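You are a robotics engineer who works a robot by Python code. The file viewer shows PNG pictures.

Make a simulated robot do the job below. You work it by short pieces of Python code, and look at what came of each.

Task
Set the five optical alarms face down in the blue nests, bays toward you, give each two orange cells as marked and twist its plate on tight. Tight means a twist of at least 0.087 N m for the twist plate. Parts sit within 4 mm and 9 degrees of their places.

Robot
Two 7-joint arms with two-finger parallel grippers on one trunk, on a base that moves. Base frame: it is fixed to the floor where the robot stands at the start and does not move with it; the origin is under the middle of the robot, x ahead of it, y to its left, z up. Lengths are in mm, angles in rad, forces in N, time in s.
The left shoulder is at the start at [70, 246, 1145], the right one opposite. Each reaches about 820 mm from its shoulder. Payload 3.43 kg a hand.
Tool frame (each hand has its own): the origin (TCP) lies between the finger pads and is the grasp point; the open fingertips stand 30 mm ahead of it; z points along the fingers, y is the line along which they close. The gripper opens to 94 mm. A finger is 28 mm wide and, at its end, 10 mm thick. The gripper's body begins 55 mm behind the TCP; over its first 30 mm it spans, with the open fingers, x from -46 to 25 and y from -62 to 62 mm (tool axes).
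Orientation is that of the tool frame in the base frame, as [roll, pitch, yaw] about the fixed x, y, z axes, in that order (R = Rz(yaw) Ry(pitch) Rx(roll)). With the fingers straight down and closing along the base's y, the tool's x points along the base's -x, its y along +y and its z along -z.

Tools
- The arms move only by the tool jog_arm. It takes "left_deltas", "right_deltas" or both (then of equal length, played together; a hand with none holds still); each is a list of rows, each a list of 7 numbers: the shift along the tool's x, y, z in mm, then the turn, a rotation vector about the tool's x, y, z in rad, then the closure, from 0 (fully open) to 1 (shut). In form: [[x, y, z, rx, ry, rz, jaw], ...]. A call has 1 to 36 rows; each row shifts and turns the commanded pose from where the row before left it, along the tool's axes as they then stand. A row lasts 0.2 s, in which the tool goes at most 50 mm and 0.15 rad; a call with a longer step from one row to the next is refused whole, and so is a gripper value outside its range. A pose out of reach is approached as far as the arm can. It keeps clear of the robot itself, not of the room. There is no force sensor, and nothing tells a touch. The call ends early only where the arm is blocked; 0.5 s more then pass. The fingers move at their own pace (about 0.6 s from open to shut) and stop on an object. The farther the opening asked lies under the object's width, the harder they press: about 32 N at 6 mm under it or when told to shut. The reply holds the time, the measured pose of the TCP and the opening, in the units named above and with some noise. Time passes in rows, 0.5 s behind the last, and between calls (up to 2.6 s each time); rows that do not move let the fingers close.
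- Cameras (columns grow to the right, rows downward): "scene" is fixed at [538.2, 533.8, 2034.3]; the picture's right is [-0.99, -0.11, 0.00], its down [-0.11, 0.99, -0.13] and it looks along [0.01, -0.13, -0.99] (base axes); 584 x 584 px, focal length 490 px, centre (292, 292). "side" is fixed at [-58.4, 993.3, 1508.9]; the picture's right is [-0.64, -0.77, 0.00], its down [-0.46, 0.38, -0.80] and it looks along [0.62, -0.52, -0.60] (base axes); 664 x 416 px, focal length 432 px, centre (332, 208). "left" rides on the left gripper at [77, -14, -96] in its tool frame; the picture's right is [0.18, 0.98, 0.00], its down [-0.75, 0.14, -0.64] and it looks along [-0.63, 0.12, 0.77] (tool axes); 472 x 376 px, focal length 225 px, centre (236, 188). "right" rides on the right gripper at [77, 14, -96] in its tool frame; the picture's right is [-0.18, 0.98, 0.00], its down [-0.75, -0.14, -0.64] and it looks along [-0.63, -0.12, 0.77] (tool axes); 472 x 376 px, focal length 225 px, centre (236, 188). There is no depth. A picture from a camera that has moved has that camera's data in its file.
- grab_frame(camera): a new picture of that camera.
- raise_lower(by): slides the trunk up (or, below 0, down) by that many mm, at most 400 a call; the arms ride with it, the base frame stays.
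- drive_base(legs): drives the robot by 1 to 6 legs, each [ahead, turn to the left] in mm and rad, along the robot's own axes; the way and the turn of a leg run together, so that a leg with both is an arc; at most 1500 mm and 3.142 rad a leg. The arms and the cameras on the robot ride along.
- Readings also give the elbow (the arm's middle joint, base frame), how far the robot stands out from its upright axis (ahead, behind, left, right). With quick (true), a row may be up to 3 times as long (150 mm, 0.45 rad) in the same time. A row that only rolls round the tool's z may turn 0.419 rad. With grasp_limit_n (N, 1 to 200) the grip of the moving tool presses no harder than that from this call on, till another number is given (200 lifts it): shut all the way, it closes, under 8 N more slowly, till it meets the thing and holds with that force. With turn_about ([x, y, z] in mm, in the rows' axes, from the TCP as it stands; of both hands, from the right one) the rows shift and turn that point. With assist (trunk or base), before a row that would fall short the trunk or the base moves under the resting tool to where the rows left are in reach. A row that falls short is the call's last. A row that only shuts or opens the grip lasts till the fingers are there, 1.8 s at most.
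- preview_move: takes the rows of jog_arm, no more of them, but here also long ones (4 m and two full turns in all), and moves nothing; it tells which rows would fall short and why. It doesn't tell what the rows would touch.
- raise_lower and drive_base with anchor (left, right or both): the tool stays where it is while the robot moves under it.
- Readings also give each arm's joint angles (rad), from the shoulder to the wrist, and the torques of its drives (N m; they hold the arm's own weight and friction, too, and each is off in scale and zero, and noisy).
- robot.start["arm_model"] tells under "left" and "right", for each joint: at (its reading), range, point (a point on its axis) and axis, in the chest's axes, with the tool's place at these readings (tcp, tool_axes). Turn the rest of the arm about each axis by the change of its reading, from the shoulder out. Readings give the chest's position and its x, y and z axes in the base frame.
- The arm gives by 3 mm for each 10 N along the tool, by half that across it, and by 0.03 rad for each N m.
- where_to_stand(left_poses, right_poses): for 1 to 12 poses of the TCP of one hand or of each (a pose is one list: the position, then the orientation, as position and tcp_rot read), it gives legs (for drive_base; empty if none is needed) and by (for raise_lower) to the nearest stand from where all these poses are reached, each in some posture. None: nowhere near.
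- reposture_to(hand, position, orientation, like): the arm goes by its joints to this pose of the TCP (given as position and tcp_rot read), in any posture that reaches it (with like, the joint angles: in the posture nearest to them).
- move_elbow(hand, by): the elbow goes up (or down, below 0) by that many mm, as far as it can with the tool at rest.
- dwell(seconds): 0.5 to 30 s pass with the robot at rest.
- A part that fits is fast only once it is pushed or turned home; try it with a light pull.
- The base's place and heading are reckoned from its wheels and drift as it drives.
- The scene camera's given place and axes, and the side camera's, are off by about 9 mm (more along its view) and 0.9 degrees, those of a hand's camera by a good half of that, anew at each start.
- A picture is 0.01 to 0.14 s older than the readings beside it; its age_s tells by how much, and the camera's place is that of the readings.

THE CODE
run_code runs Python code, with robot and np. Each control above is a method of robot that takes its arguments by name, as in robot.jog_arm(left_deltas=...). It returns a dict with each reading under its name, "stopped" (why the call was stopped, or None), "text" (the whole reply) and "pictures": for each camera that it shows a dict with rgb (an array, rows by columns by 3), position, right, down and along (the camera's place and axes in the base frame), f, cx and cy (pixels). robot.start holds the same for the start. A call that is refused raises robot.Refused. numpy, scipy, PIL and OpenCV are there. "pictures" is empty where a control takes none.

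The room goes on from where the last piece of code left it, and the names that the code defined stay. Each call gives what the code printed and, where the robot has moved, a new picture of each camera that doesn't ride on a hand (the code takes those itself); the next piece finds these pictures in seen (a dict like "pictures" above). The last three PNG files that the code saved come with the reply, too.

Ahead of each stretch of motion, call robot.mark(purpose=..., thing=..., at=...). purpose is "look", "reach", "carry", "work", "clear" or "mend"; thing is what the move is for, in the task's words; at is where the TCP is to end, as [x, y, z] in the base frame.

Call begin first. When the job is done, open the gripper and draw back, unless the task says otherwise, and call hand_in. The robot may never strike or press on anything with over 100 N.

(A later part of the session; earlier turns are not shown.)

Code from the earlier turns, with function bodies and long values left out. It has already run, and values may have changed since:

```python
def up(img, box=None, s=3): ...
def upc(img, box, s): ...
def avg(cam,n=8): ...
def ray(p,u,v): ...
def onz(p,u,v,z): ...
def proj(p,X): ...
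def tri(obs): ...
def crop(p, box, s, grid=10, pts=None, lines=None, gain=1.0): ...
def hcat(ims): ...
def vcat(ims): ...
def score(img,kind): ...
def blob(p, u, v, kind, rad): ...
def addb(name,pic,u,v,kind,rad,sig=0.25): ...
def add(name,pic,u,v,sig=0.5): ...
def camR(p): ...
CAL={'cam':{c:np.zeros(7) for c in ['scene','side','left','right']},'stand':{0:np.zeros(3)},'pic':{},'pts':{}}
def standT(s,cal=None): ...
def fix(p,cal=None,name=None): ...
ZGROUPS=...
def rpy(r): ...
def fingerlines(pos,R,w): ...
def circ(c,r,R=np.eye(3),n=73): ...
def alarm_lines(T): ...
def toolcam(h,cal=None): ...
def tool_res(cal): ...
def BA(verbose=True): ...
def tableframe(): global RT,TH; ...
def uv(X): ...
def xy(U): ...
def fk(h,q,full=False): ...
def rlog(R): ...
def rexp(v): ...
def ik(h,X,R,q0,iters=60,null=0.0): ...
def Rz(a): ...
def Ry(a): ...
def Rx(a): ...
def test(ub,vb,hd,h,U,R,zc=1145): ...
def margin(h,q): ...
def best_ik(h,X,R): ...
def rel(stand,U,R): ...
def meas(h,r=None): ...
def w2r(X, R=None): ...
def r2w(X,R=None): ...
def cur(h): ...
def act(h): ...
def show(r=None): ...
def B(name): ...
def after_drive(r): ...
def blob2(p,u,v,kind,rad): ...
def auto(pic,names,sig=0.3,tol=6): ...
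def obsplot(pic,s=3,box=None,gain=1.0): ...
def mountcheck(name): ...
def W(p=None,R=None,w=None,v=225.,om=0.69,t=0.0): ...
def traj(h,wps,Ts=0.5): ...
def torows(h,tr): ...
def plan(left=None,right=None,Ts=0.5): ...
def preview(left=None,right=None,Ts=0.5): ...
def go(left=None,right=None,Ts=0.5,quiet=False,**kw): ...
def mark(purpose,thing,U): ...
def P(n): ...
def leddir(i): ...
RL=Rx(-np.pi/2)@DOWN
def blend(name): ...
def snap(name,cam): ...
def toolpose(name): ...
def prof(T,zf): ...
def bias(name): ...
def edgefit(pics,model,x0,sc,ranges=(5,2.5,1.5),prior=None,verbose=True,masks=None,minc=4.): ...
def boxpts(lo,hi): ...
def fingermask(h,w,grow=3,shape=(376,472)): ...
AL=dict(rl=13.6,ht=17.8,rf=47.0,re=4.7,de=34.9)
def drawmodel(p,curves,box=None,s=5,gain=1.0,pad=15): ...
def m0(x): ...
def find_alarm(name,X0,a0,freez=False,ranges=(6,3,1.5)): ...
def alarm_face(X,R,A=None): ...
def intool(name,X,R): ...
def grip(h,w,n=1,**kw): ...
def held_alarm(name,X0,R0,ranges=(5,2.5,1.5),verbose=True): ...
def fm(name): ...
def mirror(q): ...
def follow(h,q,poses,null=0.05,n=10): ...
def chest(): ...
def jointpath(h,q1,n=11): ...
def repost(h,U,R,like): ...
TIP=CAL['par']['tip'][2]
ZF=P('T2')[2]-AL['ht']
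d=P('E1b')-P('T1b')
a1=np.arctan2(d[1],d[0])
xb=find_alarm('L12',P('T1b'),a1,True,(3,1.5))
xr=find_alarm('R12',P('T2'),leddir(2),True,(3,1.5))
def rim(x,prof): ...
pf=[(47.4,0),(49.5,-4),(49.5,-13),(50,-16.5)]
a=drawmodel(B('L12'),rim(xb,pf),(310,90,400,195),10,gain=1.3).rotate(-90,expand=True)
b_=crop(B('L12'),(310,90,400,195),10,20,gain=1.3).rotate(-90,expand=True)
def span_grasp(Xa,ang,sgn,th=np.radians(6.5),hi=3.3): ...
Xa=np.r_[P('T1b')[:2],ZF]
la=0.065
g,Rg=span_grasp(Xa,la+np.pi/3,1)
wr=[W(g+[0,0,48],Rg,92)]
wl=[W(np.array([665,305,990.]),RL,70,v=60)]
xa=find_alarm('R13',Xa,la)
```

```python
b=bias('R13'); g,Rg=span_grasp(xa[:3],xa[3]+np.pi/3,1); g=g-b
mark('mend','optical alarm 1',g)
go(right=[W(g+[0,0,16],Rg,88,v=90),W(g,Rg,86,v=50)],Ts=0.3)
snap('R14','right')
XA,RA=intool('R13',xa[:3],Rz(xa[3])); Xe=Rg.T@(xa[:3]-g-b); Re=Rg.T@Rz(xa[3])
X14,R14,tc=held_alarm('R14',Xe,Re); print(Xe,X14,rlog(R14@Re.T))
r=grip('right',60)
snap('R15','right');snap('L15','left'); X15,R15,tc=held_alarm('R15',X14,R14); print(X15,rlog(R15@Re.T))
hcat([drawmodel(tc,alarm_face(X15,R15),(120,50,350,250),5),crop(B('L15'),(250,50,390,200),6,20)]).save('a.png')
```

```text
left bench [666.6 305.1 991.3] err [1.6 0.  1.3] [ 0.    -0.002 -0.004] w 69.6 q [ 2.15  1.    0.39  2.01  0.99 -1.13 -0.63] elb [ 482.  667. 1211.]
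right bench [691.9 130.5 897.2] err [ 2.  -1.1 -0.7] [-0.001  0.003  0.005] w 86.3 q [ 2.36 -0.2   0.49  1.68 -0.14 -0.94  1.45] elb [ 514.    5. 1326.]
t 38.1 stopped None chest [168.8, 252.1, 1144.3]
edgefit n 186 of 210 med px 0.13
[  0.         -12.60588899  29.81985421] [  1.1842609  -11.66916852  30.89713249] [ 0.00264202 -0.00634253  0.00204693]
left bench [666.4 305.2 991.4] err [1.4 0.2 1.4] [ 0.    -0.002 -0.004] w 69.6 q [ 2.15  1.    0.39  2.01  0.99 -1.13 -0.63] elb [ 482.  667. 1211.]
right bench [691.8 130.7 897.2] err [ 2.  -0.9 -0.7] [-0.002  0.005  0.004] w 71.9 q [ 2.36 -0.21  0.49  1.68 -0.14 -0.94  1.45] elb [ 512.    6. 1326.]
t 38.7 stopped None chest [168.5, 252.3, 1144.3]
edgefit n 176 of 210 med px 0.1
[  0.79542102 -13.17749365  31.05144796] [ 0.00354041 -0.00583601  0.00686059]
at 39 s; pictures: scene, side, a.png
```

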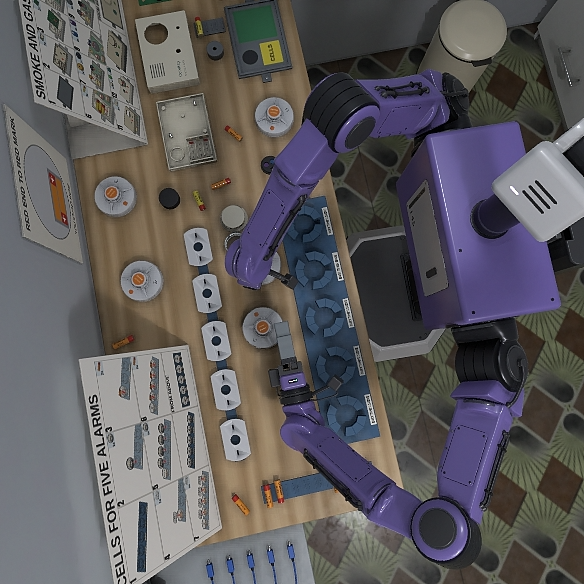

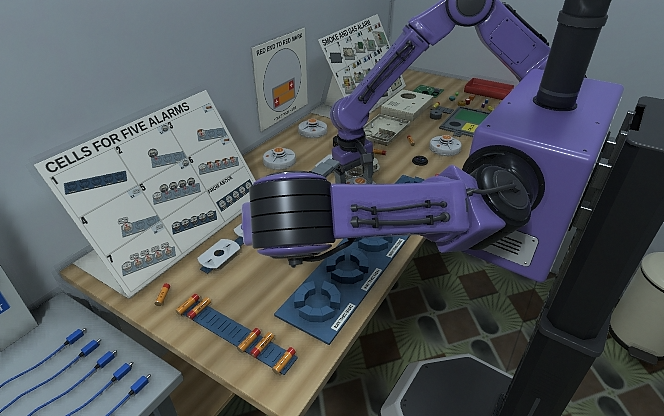

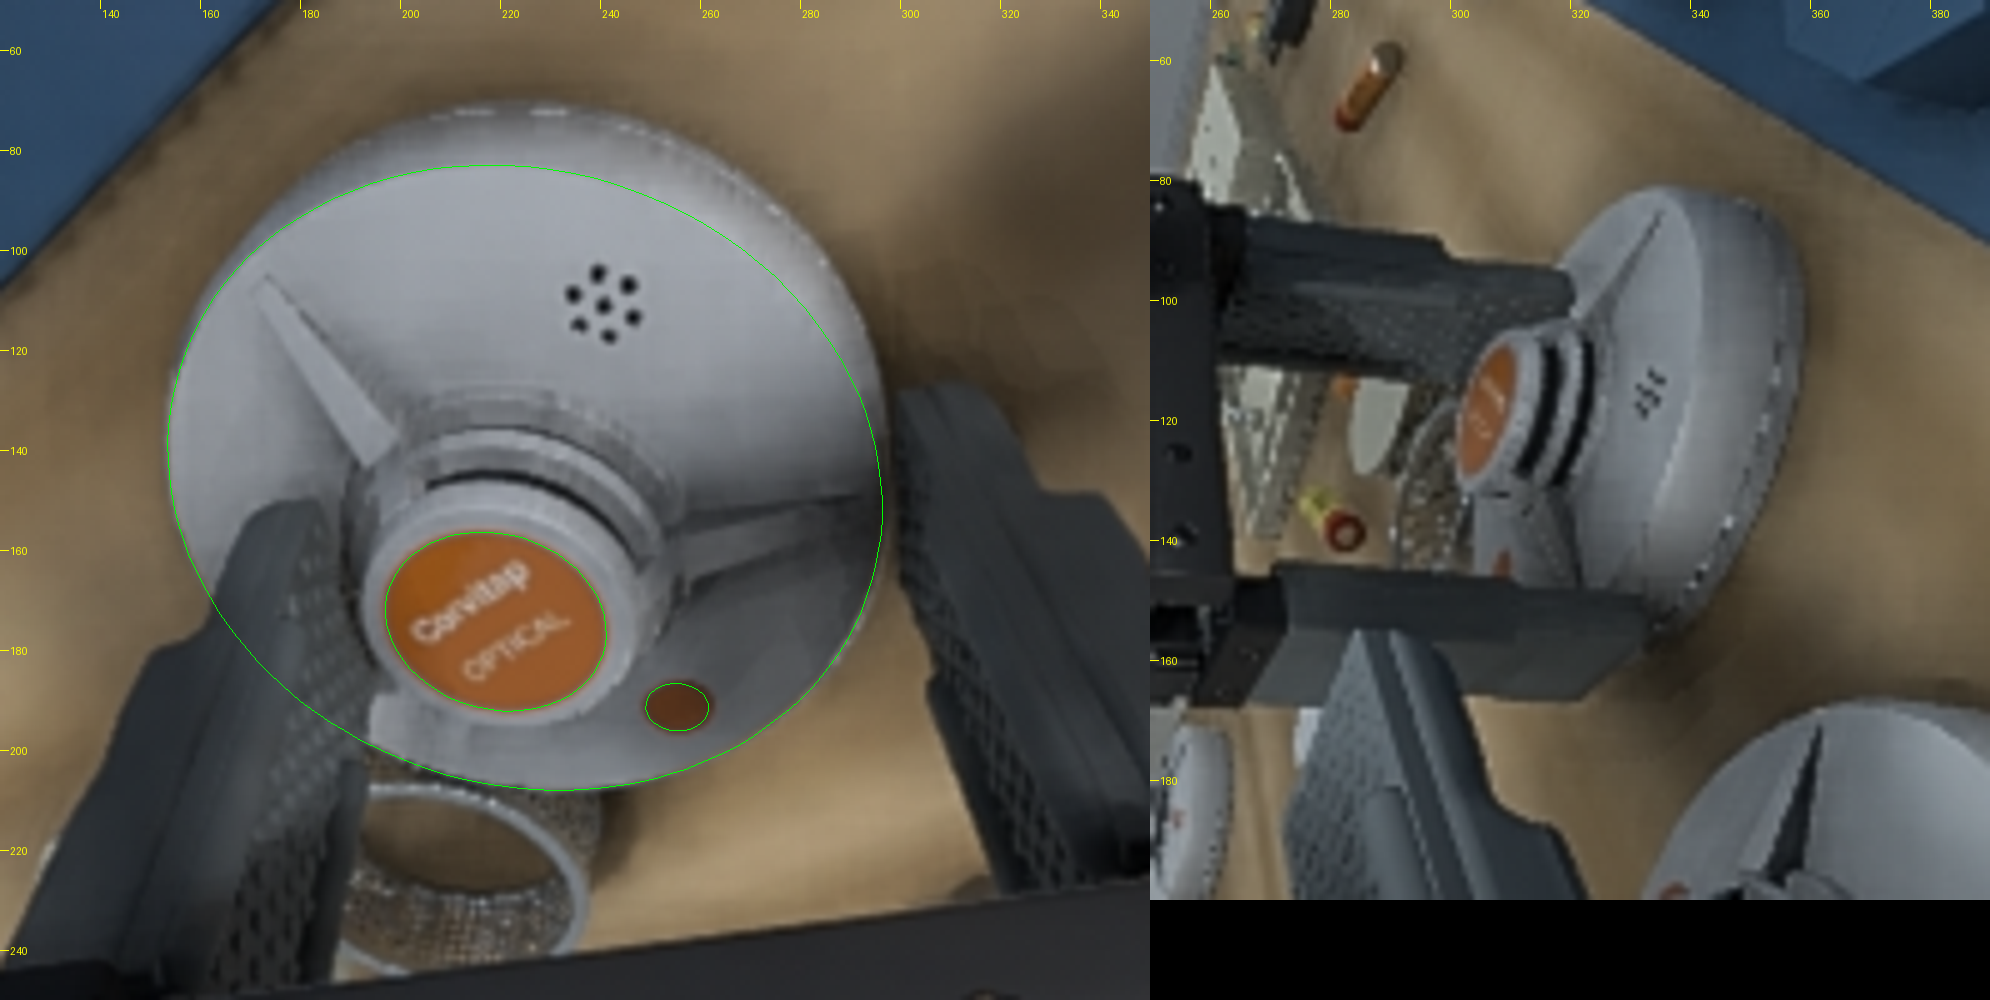

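```python
HELD={'right':(X15,R15)}
def pose_for(h,Xd,Rd):
    XA,RA=HELD[h]; R=Rd@RA.T; return np.array(Xd,float)-R@XA,R
Xa0=xa[:3]
w1=pose_for('right',Xa0+[-2,2,22],Rz(xa[3])); w2=pose_for('right',Xa0+[-6,8,55],Rz(np.radians(30))); w3=pose_for('right',[675,145,955],Rx(np.radians(45))@Rz(np.radians(30))); w4=pose_for('right',[672,165,985],Rx(np.radians(90))@Rz(np.radians(30)))
preview(right=[W(*w1,v=50),W(*w2,v=80,om=.55),W(*w3,om=.5),W(*w4,om=.5)])
mark('carry','optical alarm 1',w4[0])
go(right=[W(*w1,v=50),W(*w2,v=80,om=.55),W(*w3,om=.5)],Ts=0.5)
snap('R16','right');snap('L16','left'); X16,R16,tc=held_alarm('R16',X15,R15); print(X16,rlog(R16@R15.T))
hcat([drawmodel(tc,alarm_face(X16,R16),(120,50,350,250),4),crop(B('L16'),(180,30,360,200),6,20,gain=1.8)]).save('a.png')
```

```text
25 rows: every row is in reach
left bench [666.4 305.1 991.4] err [1.4 0.1 1.4] [ 0.    -0.003 -0.004] w 69.6 q [ 2.15  1.    0.39  2.01  0.99 -1.14 -0.63] elb [ 482.  667. 1211.]
right bench [675.8 135.3 987.6] err [-0.1 -0.6  0.1] [-0.001 -0.002  0.003] w 71.9 q [ 2.27  0.61  0.76  1.99 -0.28 -0.68  0.65] elb [ 488. -215. 1287.]
t 42.5 stopped None chest [168.6, 252.1, 1144.7]
edgefit n 182 of 210 med px 0.14
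[  0.76722529 -13.2209532   31.18932363] [-0.00059162  0.00603638  0.00353009]
at 43 s; pictures: scene, side, a.png
```

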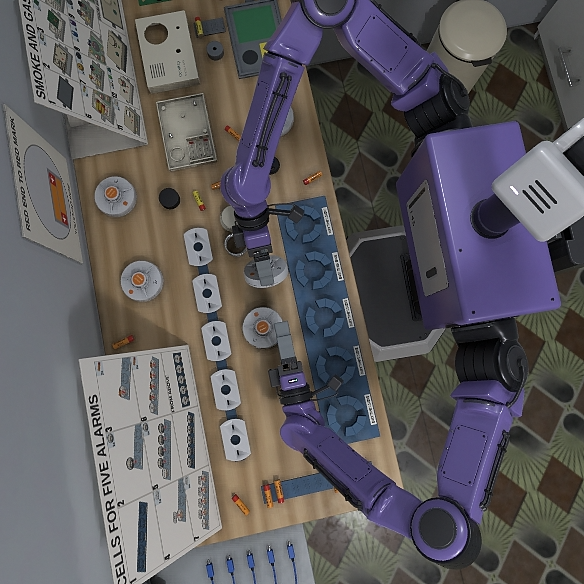

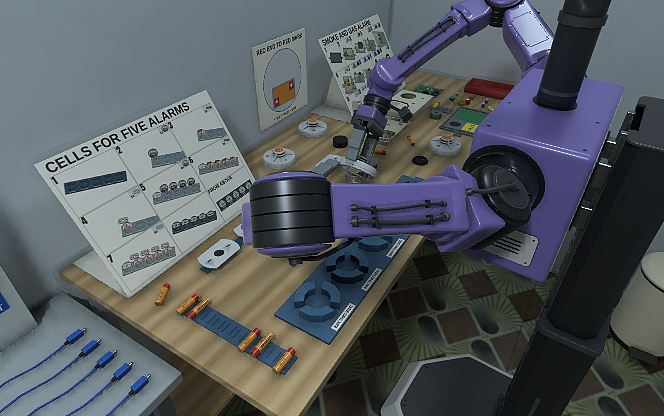

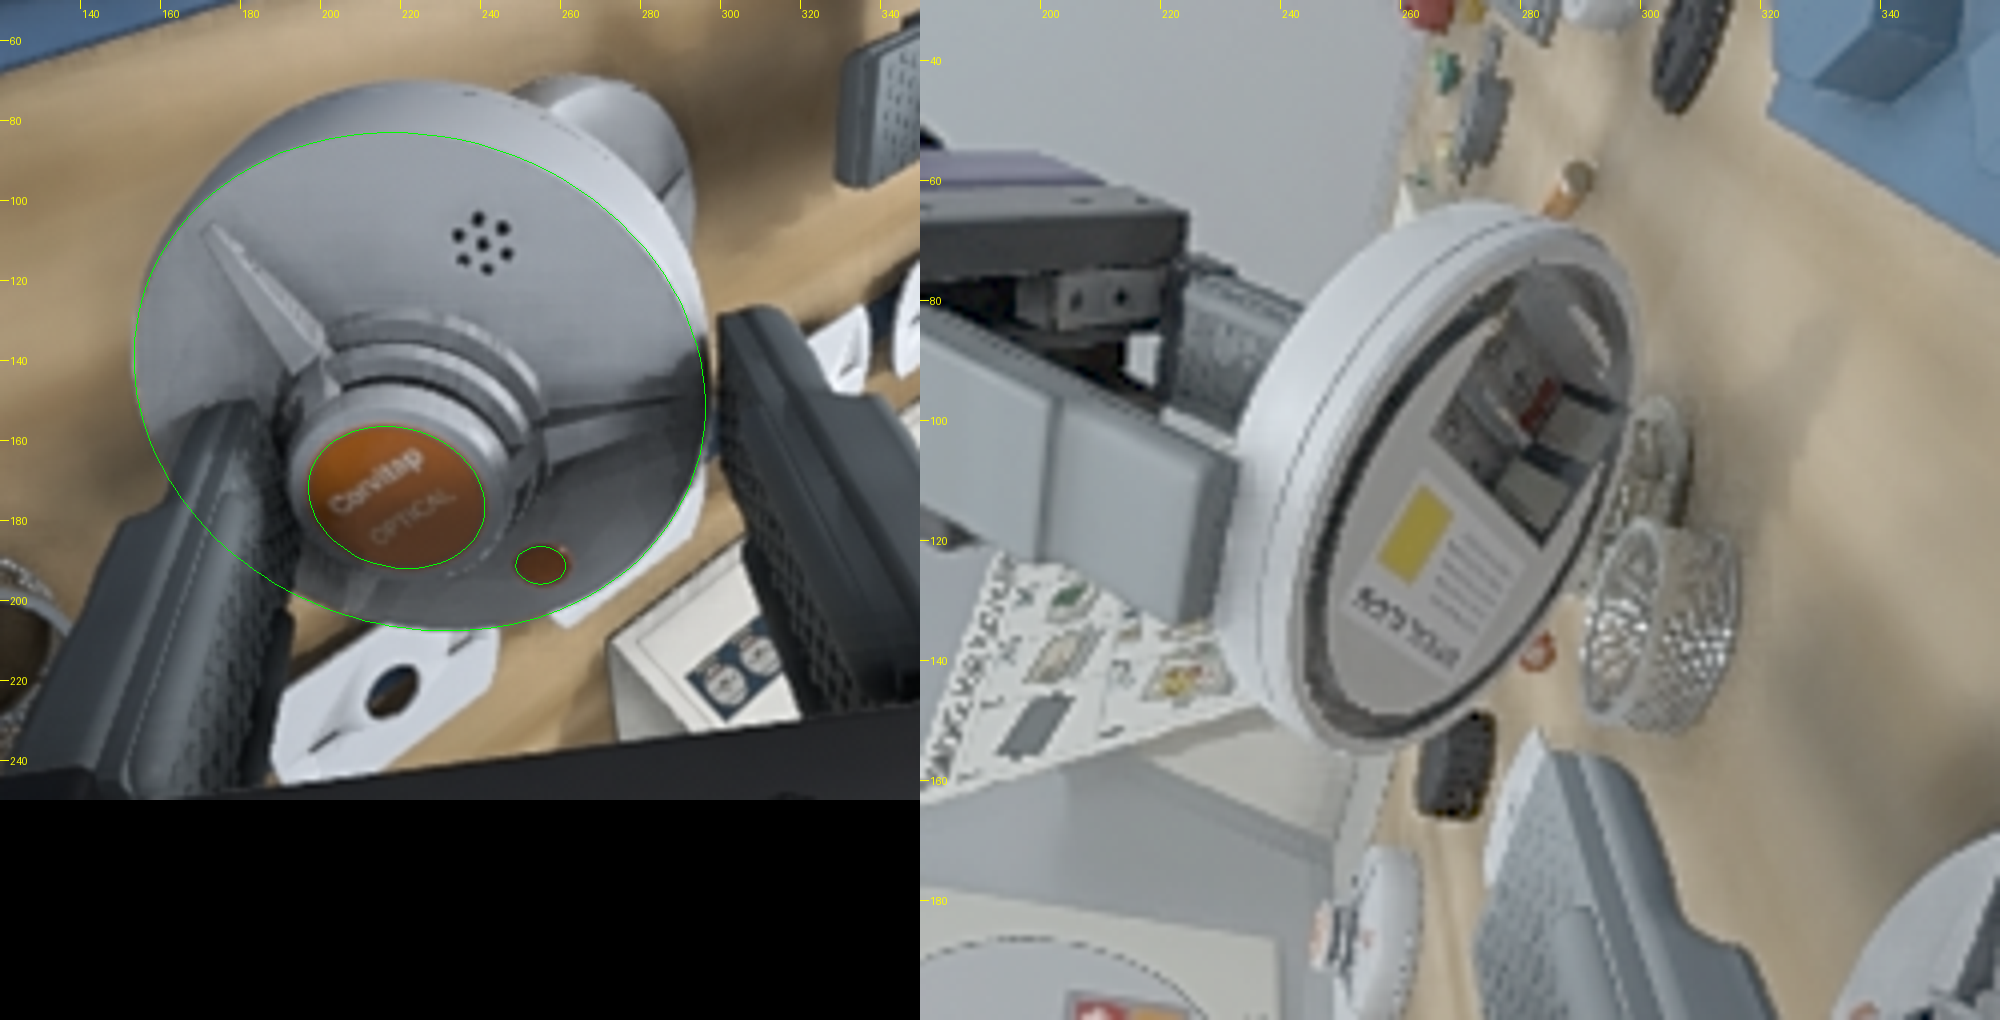

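```python
HELD['right']=(X16,R16)
w4=pose_for('right',[672,165,985],Rx(np.radians(90))@Rz(np.radians(30)))
mark('carry','optical alarm 1',w4[0])
go(right=[W(*w4,om=.5)],left=[W(t=0.4),W([672,262,985],RL,88,v=40)],Ts=0.5)
snap('R17','right');snap('L17','left'); X17,R17,tc=held_alarm('R17',X16,R16); print(X17,rlog(R17@R16.T)); HELD['right']=(X17,R17)
crop(B('L17'),(160,40,310,200),11,10,gain=1.8).save('a.png')
```

```text
left bench [671.  261.3 985.1] err [-1.  -0.7  0.1] [ 0.001 -0.     0.001] w 87.6 q [ 2.03  0.9   0.52  2.    1.08 -1.04 -0.74] elb [ 511.  647. 1208.]
right bench [ 673.   136.3 1001.1] err [ 0.4  0.9 -0.5] [ 0.002 -0.002  0.003] w 71.9 q [ 1.49  1.    1.31  1.96  0.23 -0.75 -0.15] elb [ 459. -294. 1122.]
t 45.2 stopped None chest [168.6, 252.1, 1144.7]
edgefit n 174 of 210 med px 0.15
[  0.85234127 -13.14545566  31.20827188] [-0.00165253 -0.0002336  -0.00398943]
at 45 s; pictures: scene, side, a.png
```

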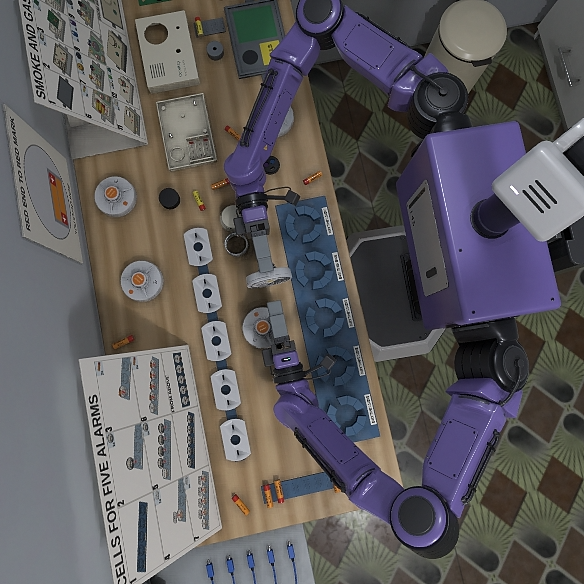

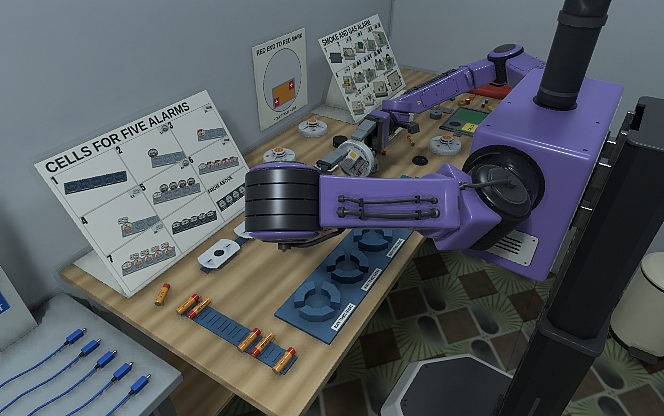

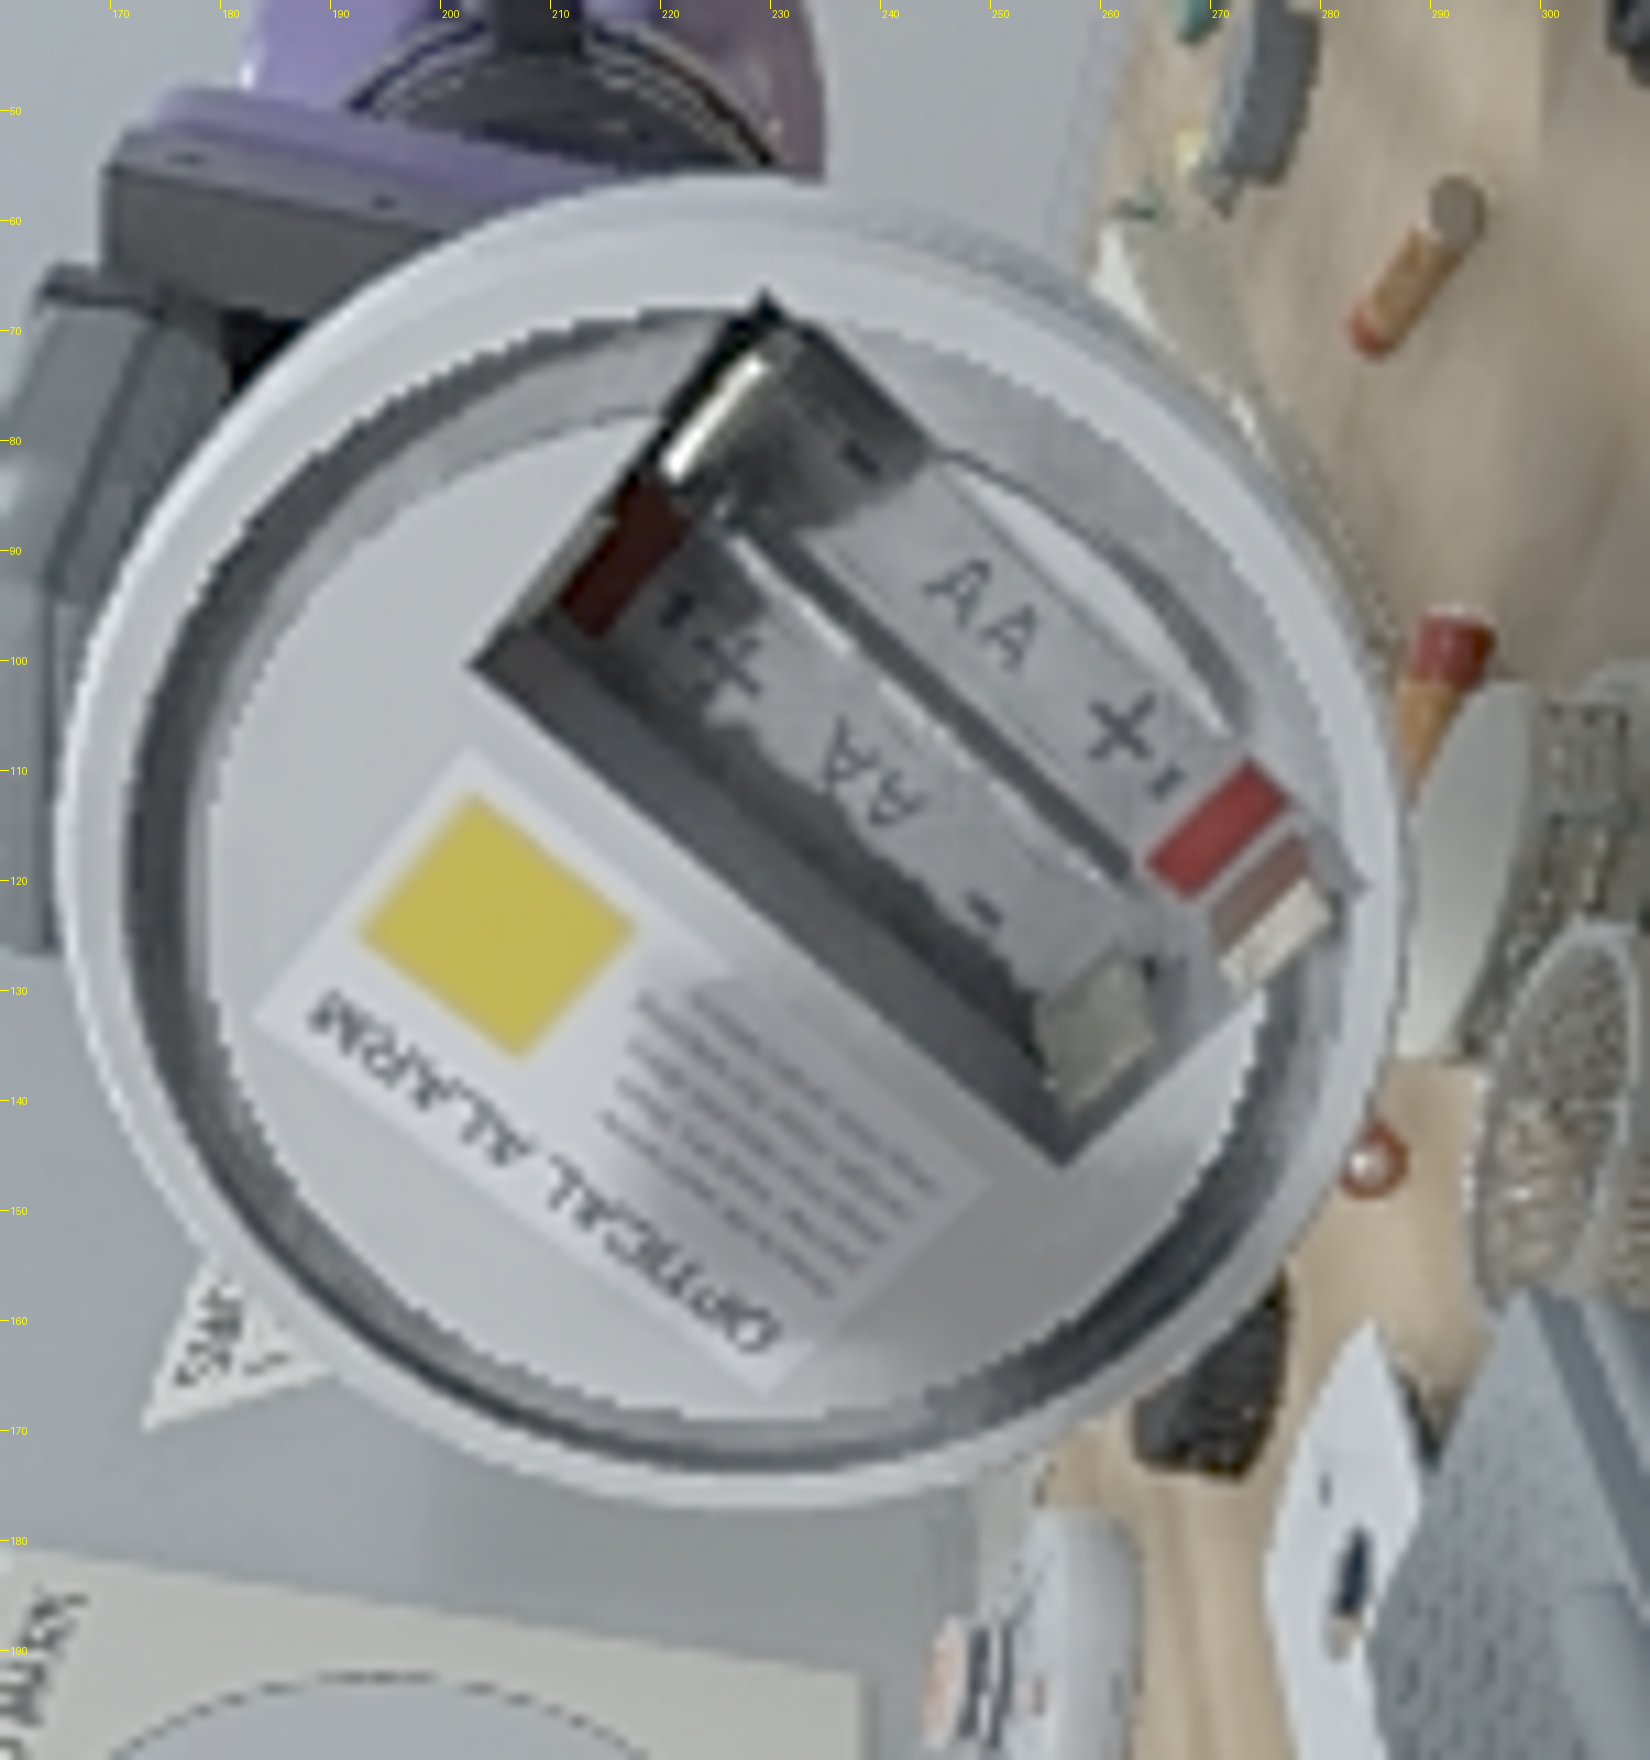

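```python
def alarm_world(name,X,R):
    Xt,Rt=toolpose(name); return Xt+Rt@X,Rt@R
def local(p,X,R):   # camera expressed in an object's frame
    q=dict(p); q['position']=R.T@(p['position']-X)
    for k in('right','down','along'): q[k]=R.T@p[k]
    return q
A16=alarm_world('R16',X16,R16); A17=alarm_world('R17',X17,R17); print(A17)
q17=local(B('L17'),*A17); q16=local(B('L16'),*A16)
px=lambda x,y:(160+x/11,40+y/11)
for n,(x_,y_) in dict(bay1=(467,664),bay2=(766,288),bay3=(1369,888),bay4=(1062,1170),y1=(472,790),y2=(637,930),y3=(521,1061),y4=(356,930),g_out=(125,870),g_in=(208,860),rim=(55,860),rimb=(760,1507),goutb=(760,1472),ginb=(760,1418),rimr=(1403,890)).items():
    X=onz(q17,*px(x_,y_),-18); print(n,np.round(X,1),round(np.hypot(*X[:2]),1))
ls=[circ([0,0,-18],r) for r in(50,45,39.5)]
hcat([drawmodel(q17,ls,(160,45,300,185),7,gain=1.8),drawmodel(q16,ls,(220,55,310,165),10,gain=1.8)]).save('a.png')
crop(q16,(245,65,305,130),24,5,gain=2.2).save('b.png')
```

```text
(array([672.37489595, 165.52883518, 985.25767981]), array([[ 0.86314954, -0.50493875,  0.00311902],
       [ 0.00115644, -0.00420013, -0.99999051],
       [ 0.50494705,  0.86314496, -0.00304141]]))
bay1 [ -6.2  28.7 -18. ] 29.4
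bay2 [-36.8  28.4 -18. ] 46.4
bay3 [-36.  -28.4 -18. ] 45.9
bay4 [ -5.5 -28.1 -18. ] 28.7
y1 [  0.5  23.3 -18. ] 23.4
y2 [  0.9   8.4 -18. ] 8.5
y3 [ 14.8   8.5 -18. ] 17.0
y4 [ 14.4  23.5 -18. ] 27.6
g_out [ 21.5  38.3 -18. ] 44.0
g_in [ 17.   34.3 -18. ] 38.3
rim [ 24.2  42.4 -18. ] 48.8
rimb [ 34.7 -31.9 -18. ] 47.1
goutb [ 31.9 -29.5 -18. ] 43.4
ginb [ 27.6 -25.9 -18. ] 37.9
rimr [-37.5 -30.3 -18. ] 48.2
at 45 s; pictures: a.png, b.png
```

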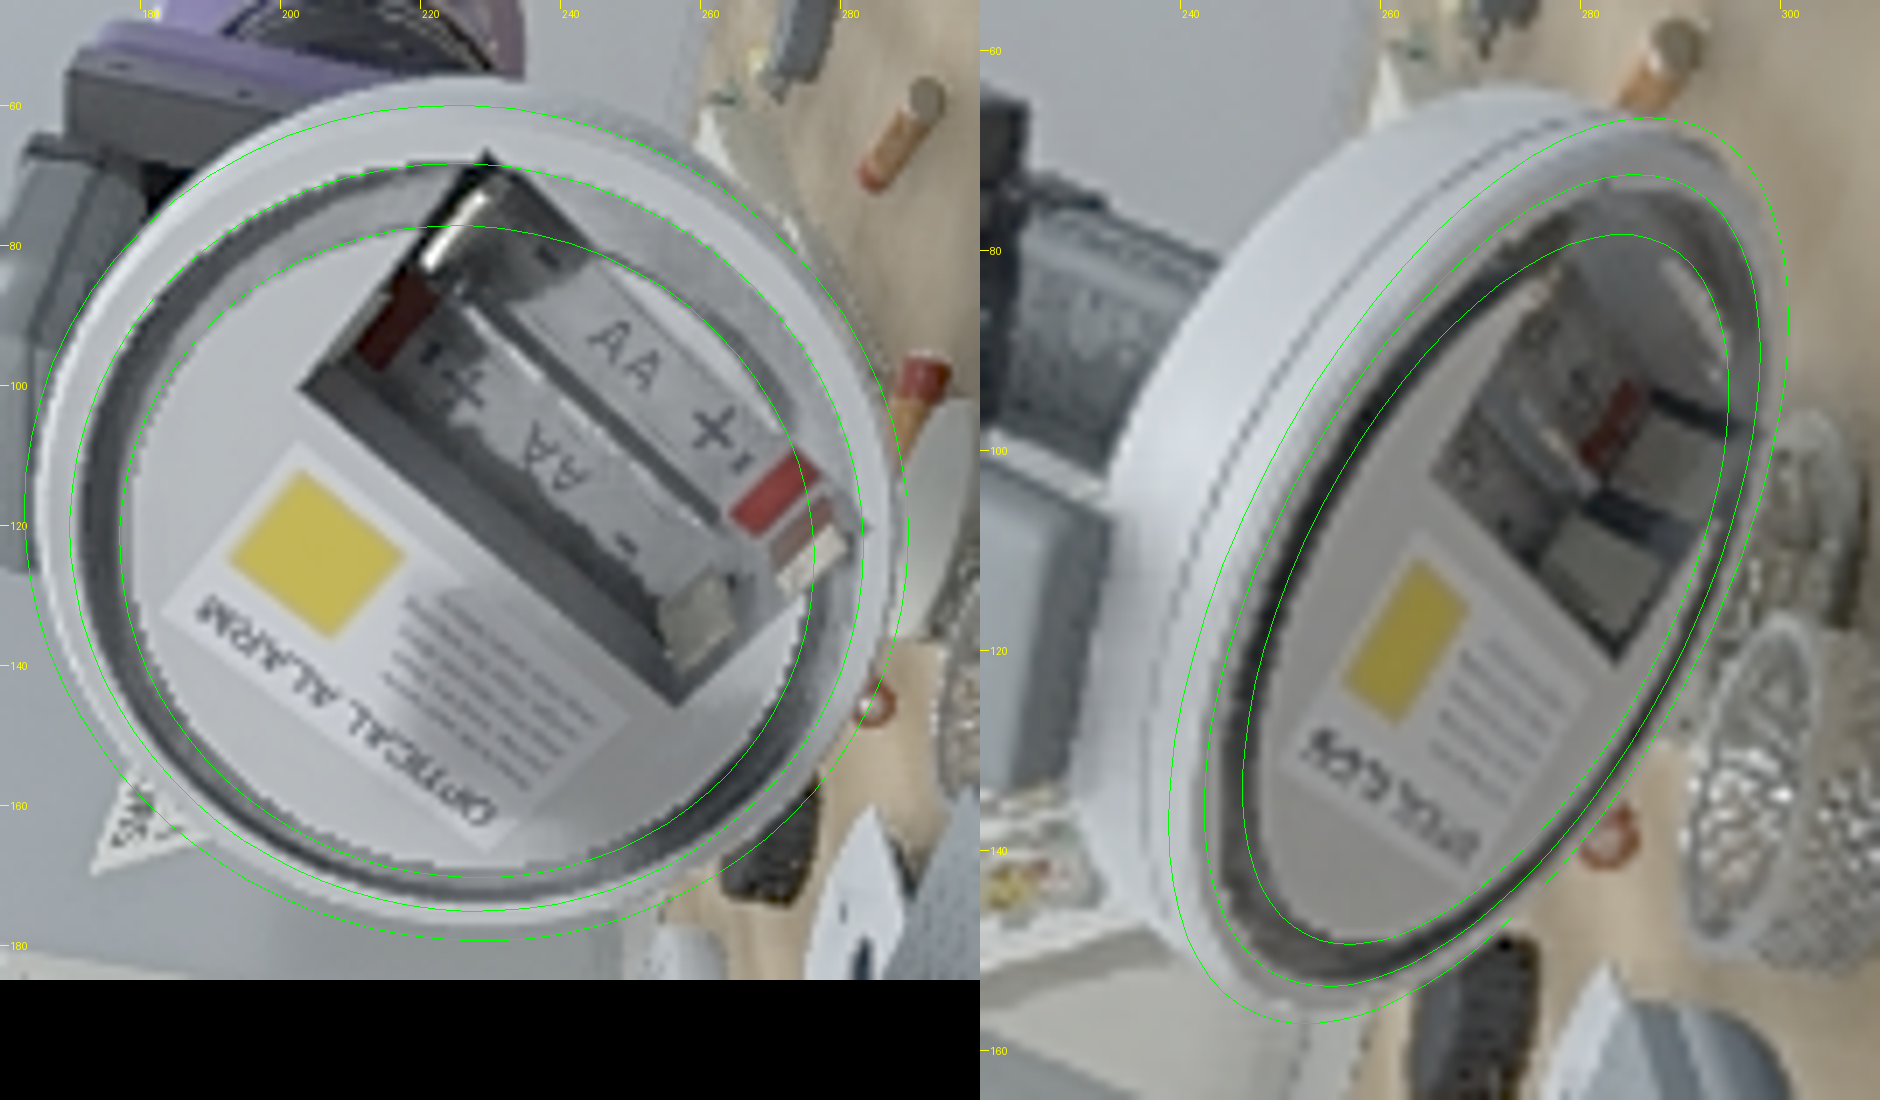

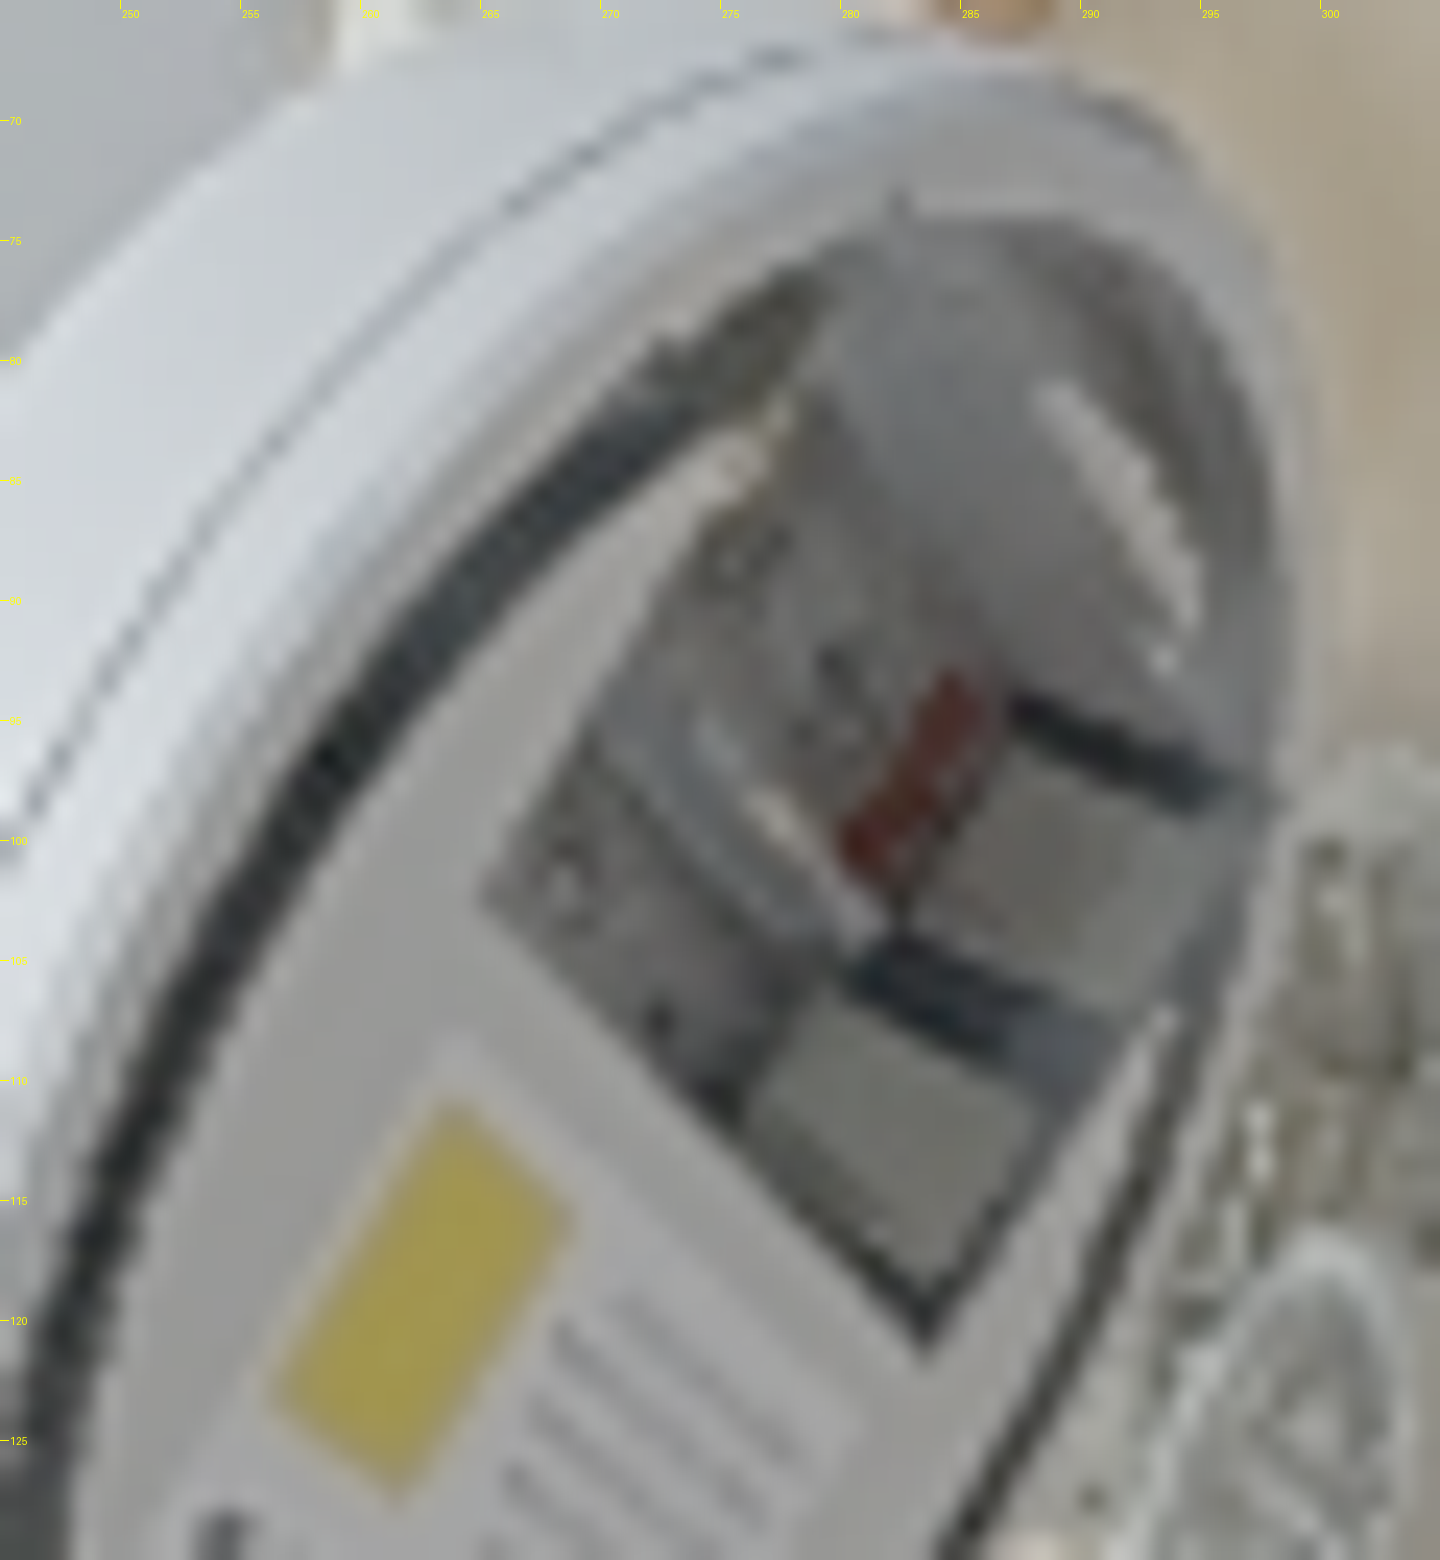

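```python
p16=lambda x,y:(245+x/24,65+y/24)
for n,a,b_ in [('red outer A',px(1247,760),p16(965,668)),('red outer B',px(1146,860),p16(830,835)),('red outer C',px(1187,900),p16(875,890)),('bay1',px(467,664),p16(478,895)),('bay4',px(1062,1170),p16(925,1360)),('minus',px(985,910),p16(660,1020)),('divider end',px(1128,893),p16(860,925)),('y1',px(472,790),p16(455,1095)),('y3',px(521,1061),p16(400,1500))]:
    print(n,*tri([(q17,*a),(q16,*b_)]))
def seg(a,b,n=8,m=0.12): t=np.linspace(m,1-m,n)[:,None]; return np.asarray(a)*(1-t)+np.asarray(b)*t
def nest_curves(c,ri,ro,gap,a0=0,full=False):
    out=[]
    for k in range(3):
        an=a0+np.radians(180+120*k)+np.linspace(gap,np.radians(120)-gap,4); I=[c+[ri*np.cos(a),ri*np.sin(a),0] for a in an]; O=[c+[ro*np.cos(a),ro*np.sin(a),0] for a in an]
        for j in range(3): out+=[(seg(I[j],I[j+1],5),'white',0),(seg(O[j],O[j+1]),'white',0)]
        for j in range(4): out.append((seg(I[j],O[j]),'white',0)) if (j in(0,3) or full) else None
    return out
def nm_(x): return sum([nest_curves(np.array([x[0]+x[6]*(i-2),x[1]-x[7]*(i-2),x[2]]),x[3],x[4],x[5]) for i in range(5)],[])
nn=['L0','R1','S0','D0']
x=edgefit([B(n) for n in nn],nm_,[562,276.5,874,25,46,0.24,0,115],[1,1,1,1,1,.02,.3,.3],masks=[fm(n) for n in nn],ranges=(2.5,1.5,1.0),minc=3); print(np.round(x,2)); NX=x
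vcat([drawmodel(B('R1'),nm_(x),(70,0,400,125),5.5),drawmodel(B('D0'),nm_(x),(285,215,405,330),8)]).save('a.png')
```

```text
red outer A [-33.5136173  -20.44361894  -4.58467521] [array([-0.3,  0.8]), array([ 0.1, -0.6])]
red outer B [-23.47937399 -20.60785223  -3.17303465] [array([-0.,  0.]), array([ 0., -0.])]
red outer C [-23.29519172 -25.0446963   -4.22268098] [array([-0.1,  0.4]), array([ 0. , -0.3])]
bay1 [ -6.0702996   28.56572652 -19.08417482] [array([-0.2,  0.8]), array([ 0. , -0.6])]
bay4 [ -5.34363903 -28.02040794 -18.76895445] [array([-0.2,  0.5]), array([-0. , -0.4])]
minus [-11.90406147 -14.3243794   -3.67957964] [array([-0.2,  0.8]), array([ 0. , -0.6])]
divider end [-20.9918626  -20.41223973  -6.96043179] [array([-0.3,  0.9]), array([ 0. , -0.7])]
y1 [  0.44797364  23.33846157 -19.66936298] [array([-0.2,  0.8]), array([ 0. , -0.6])]
y3 [ 14.9255628    8.41369437 -18.66722733] [array([-0.2,  0.5]), array([-0. , -0.4])]
edgefit n 2984 of 3300 med px 0.17
[562.2  275.78 875.26  26.25  45.77   0.23   0.06 115.05]
at 45 s; pictures: a.png
```

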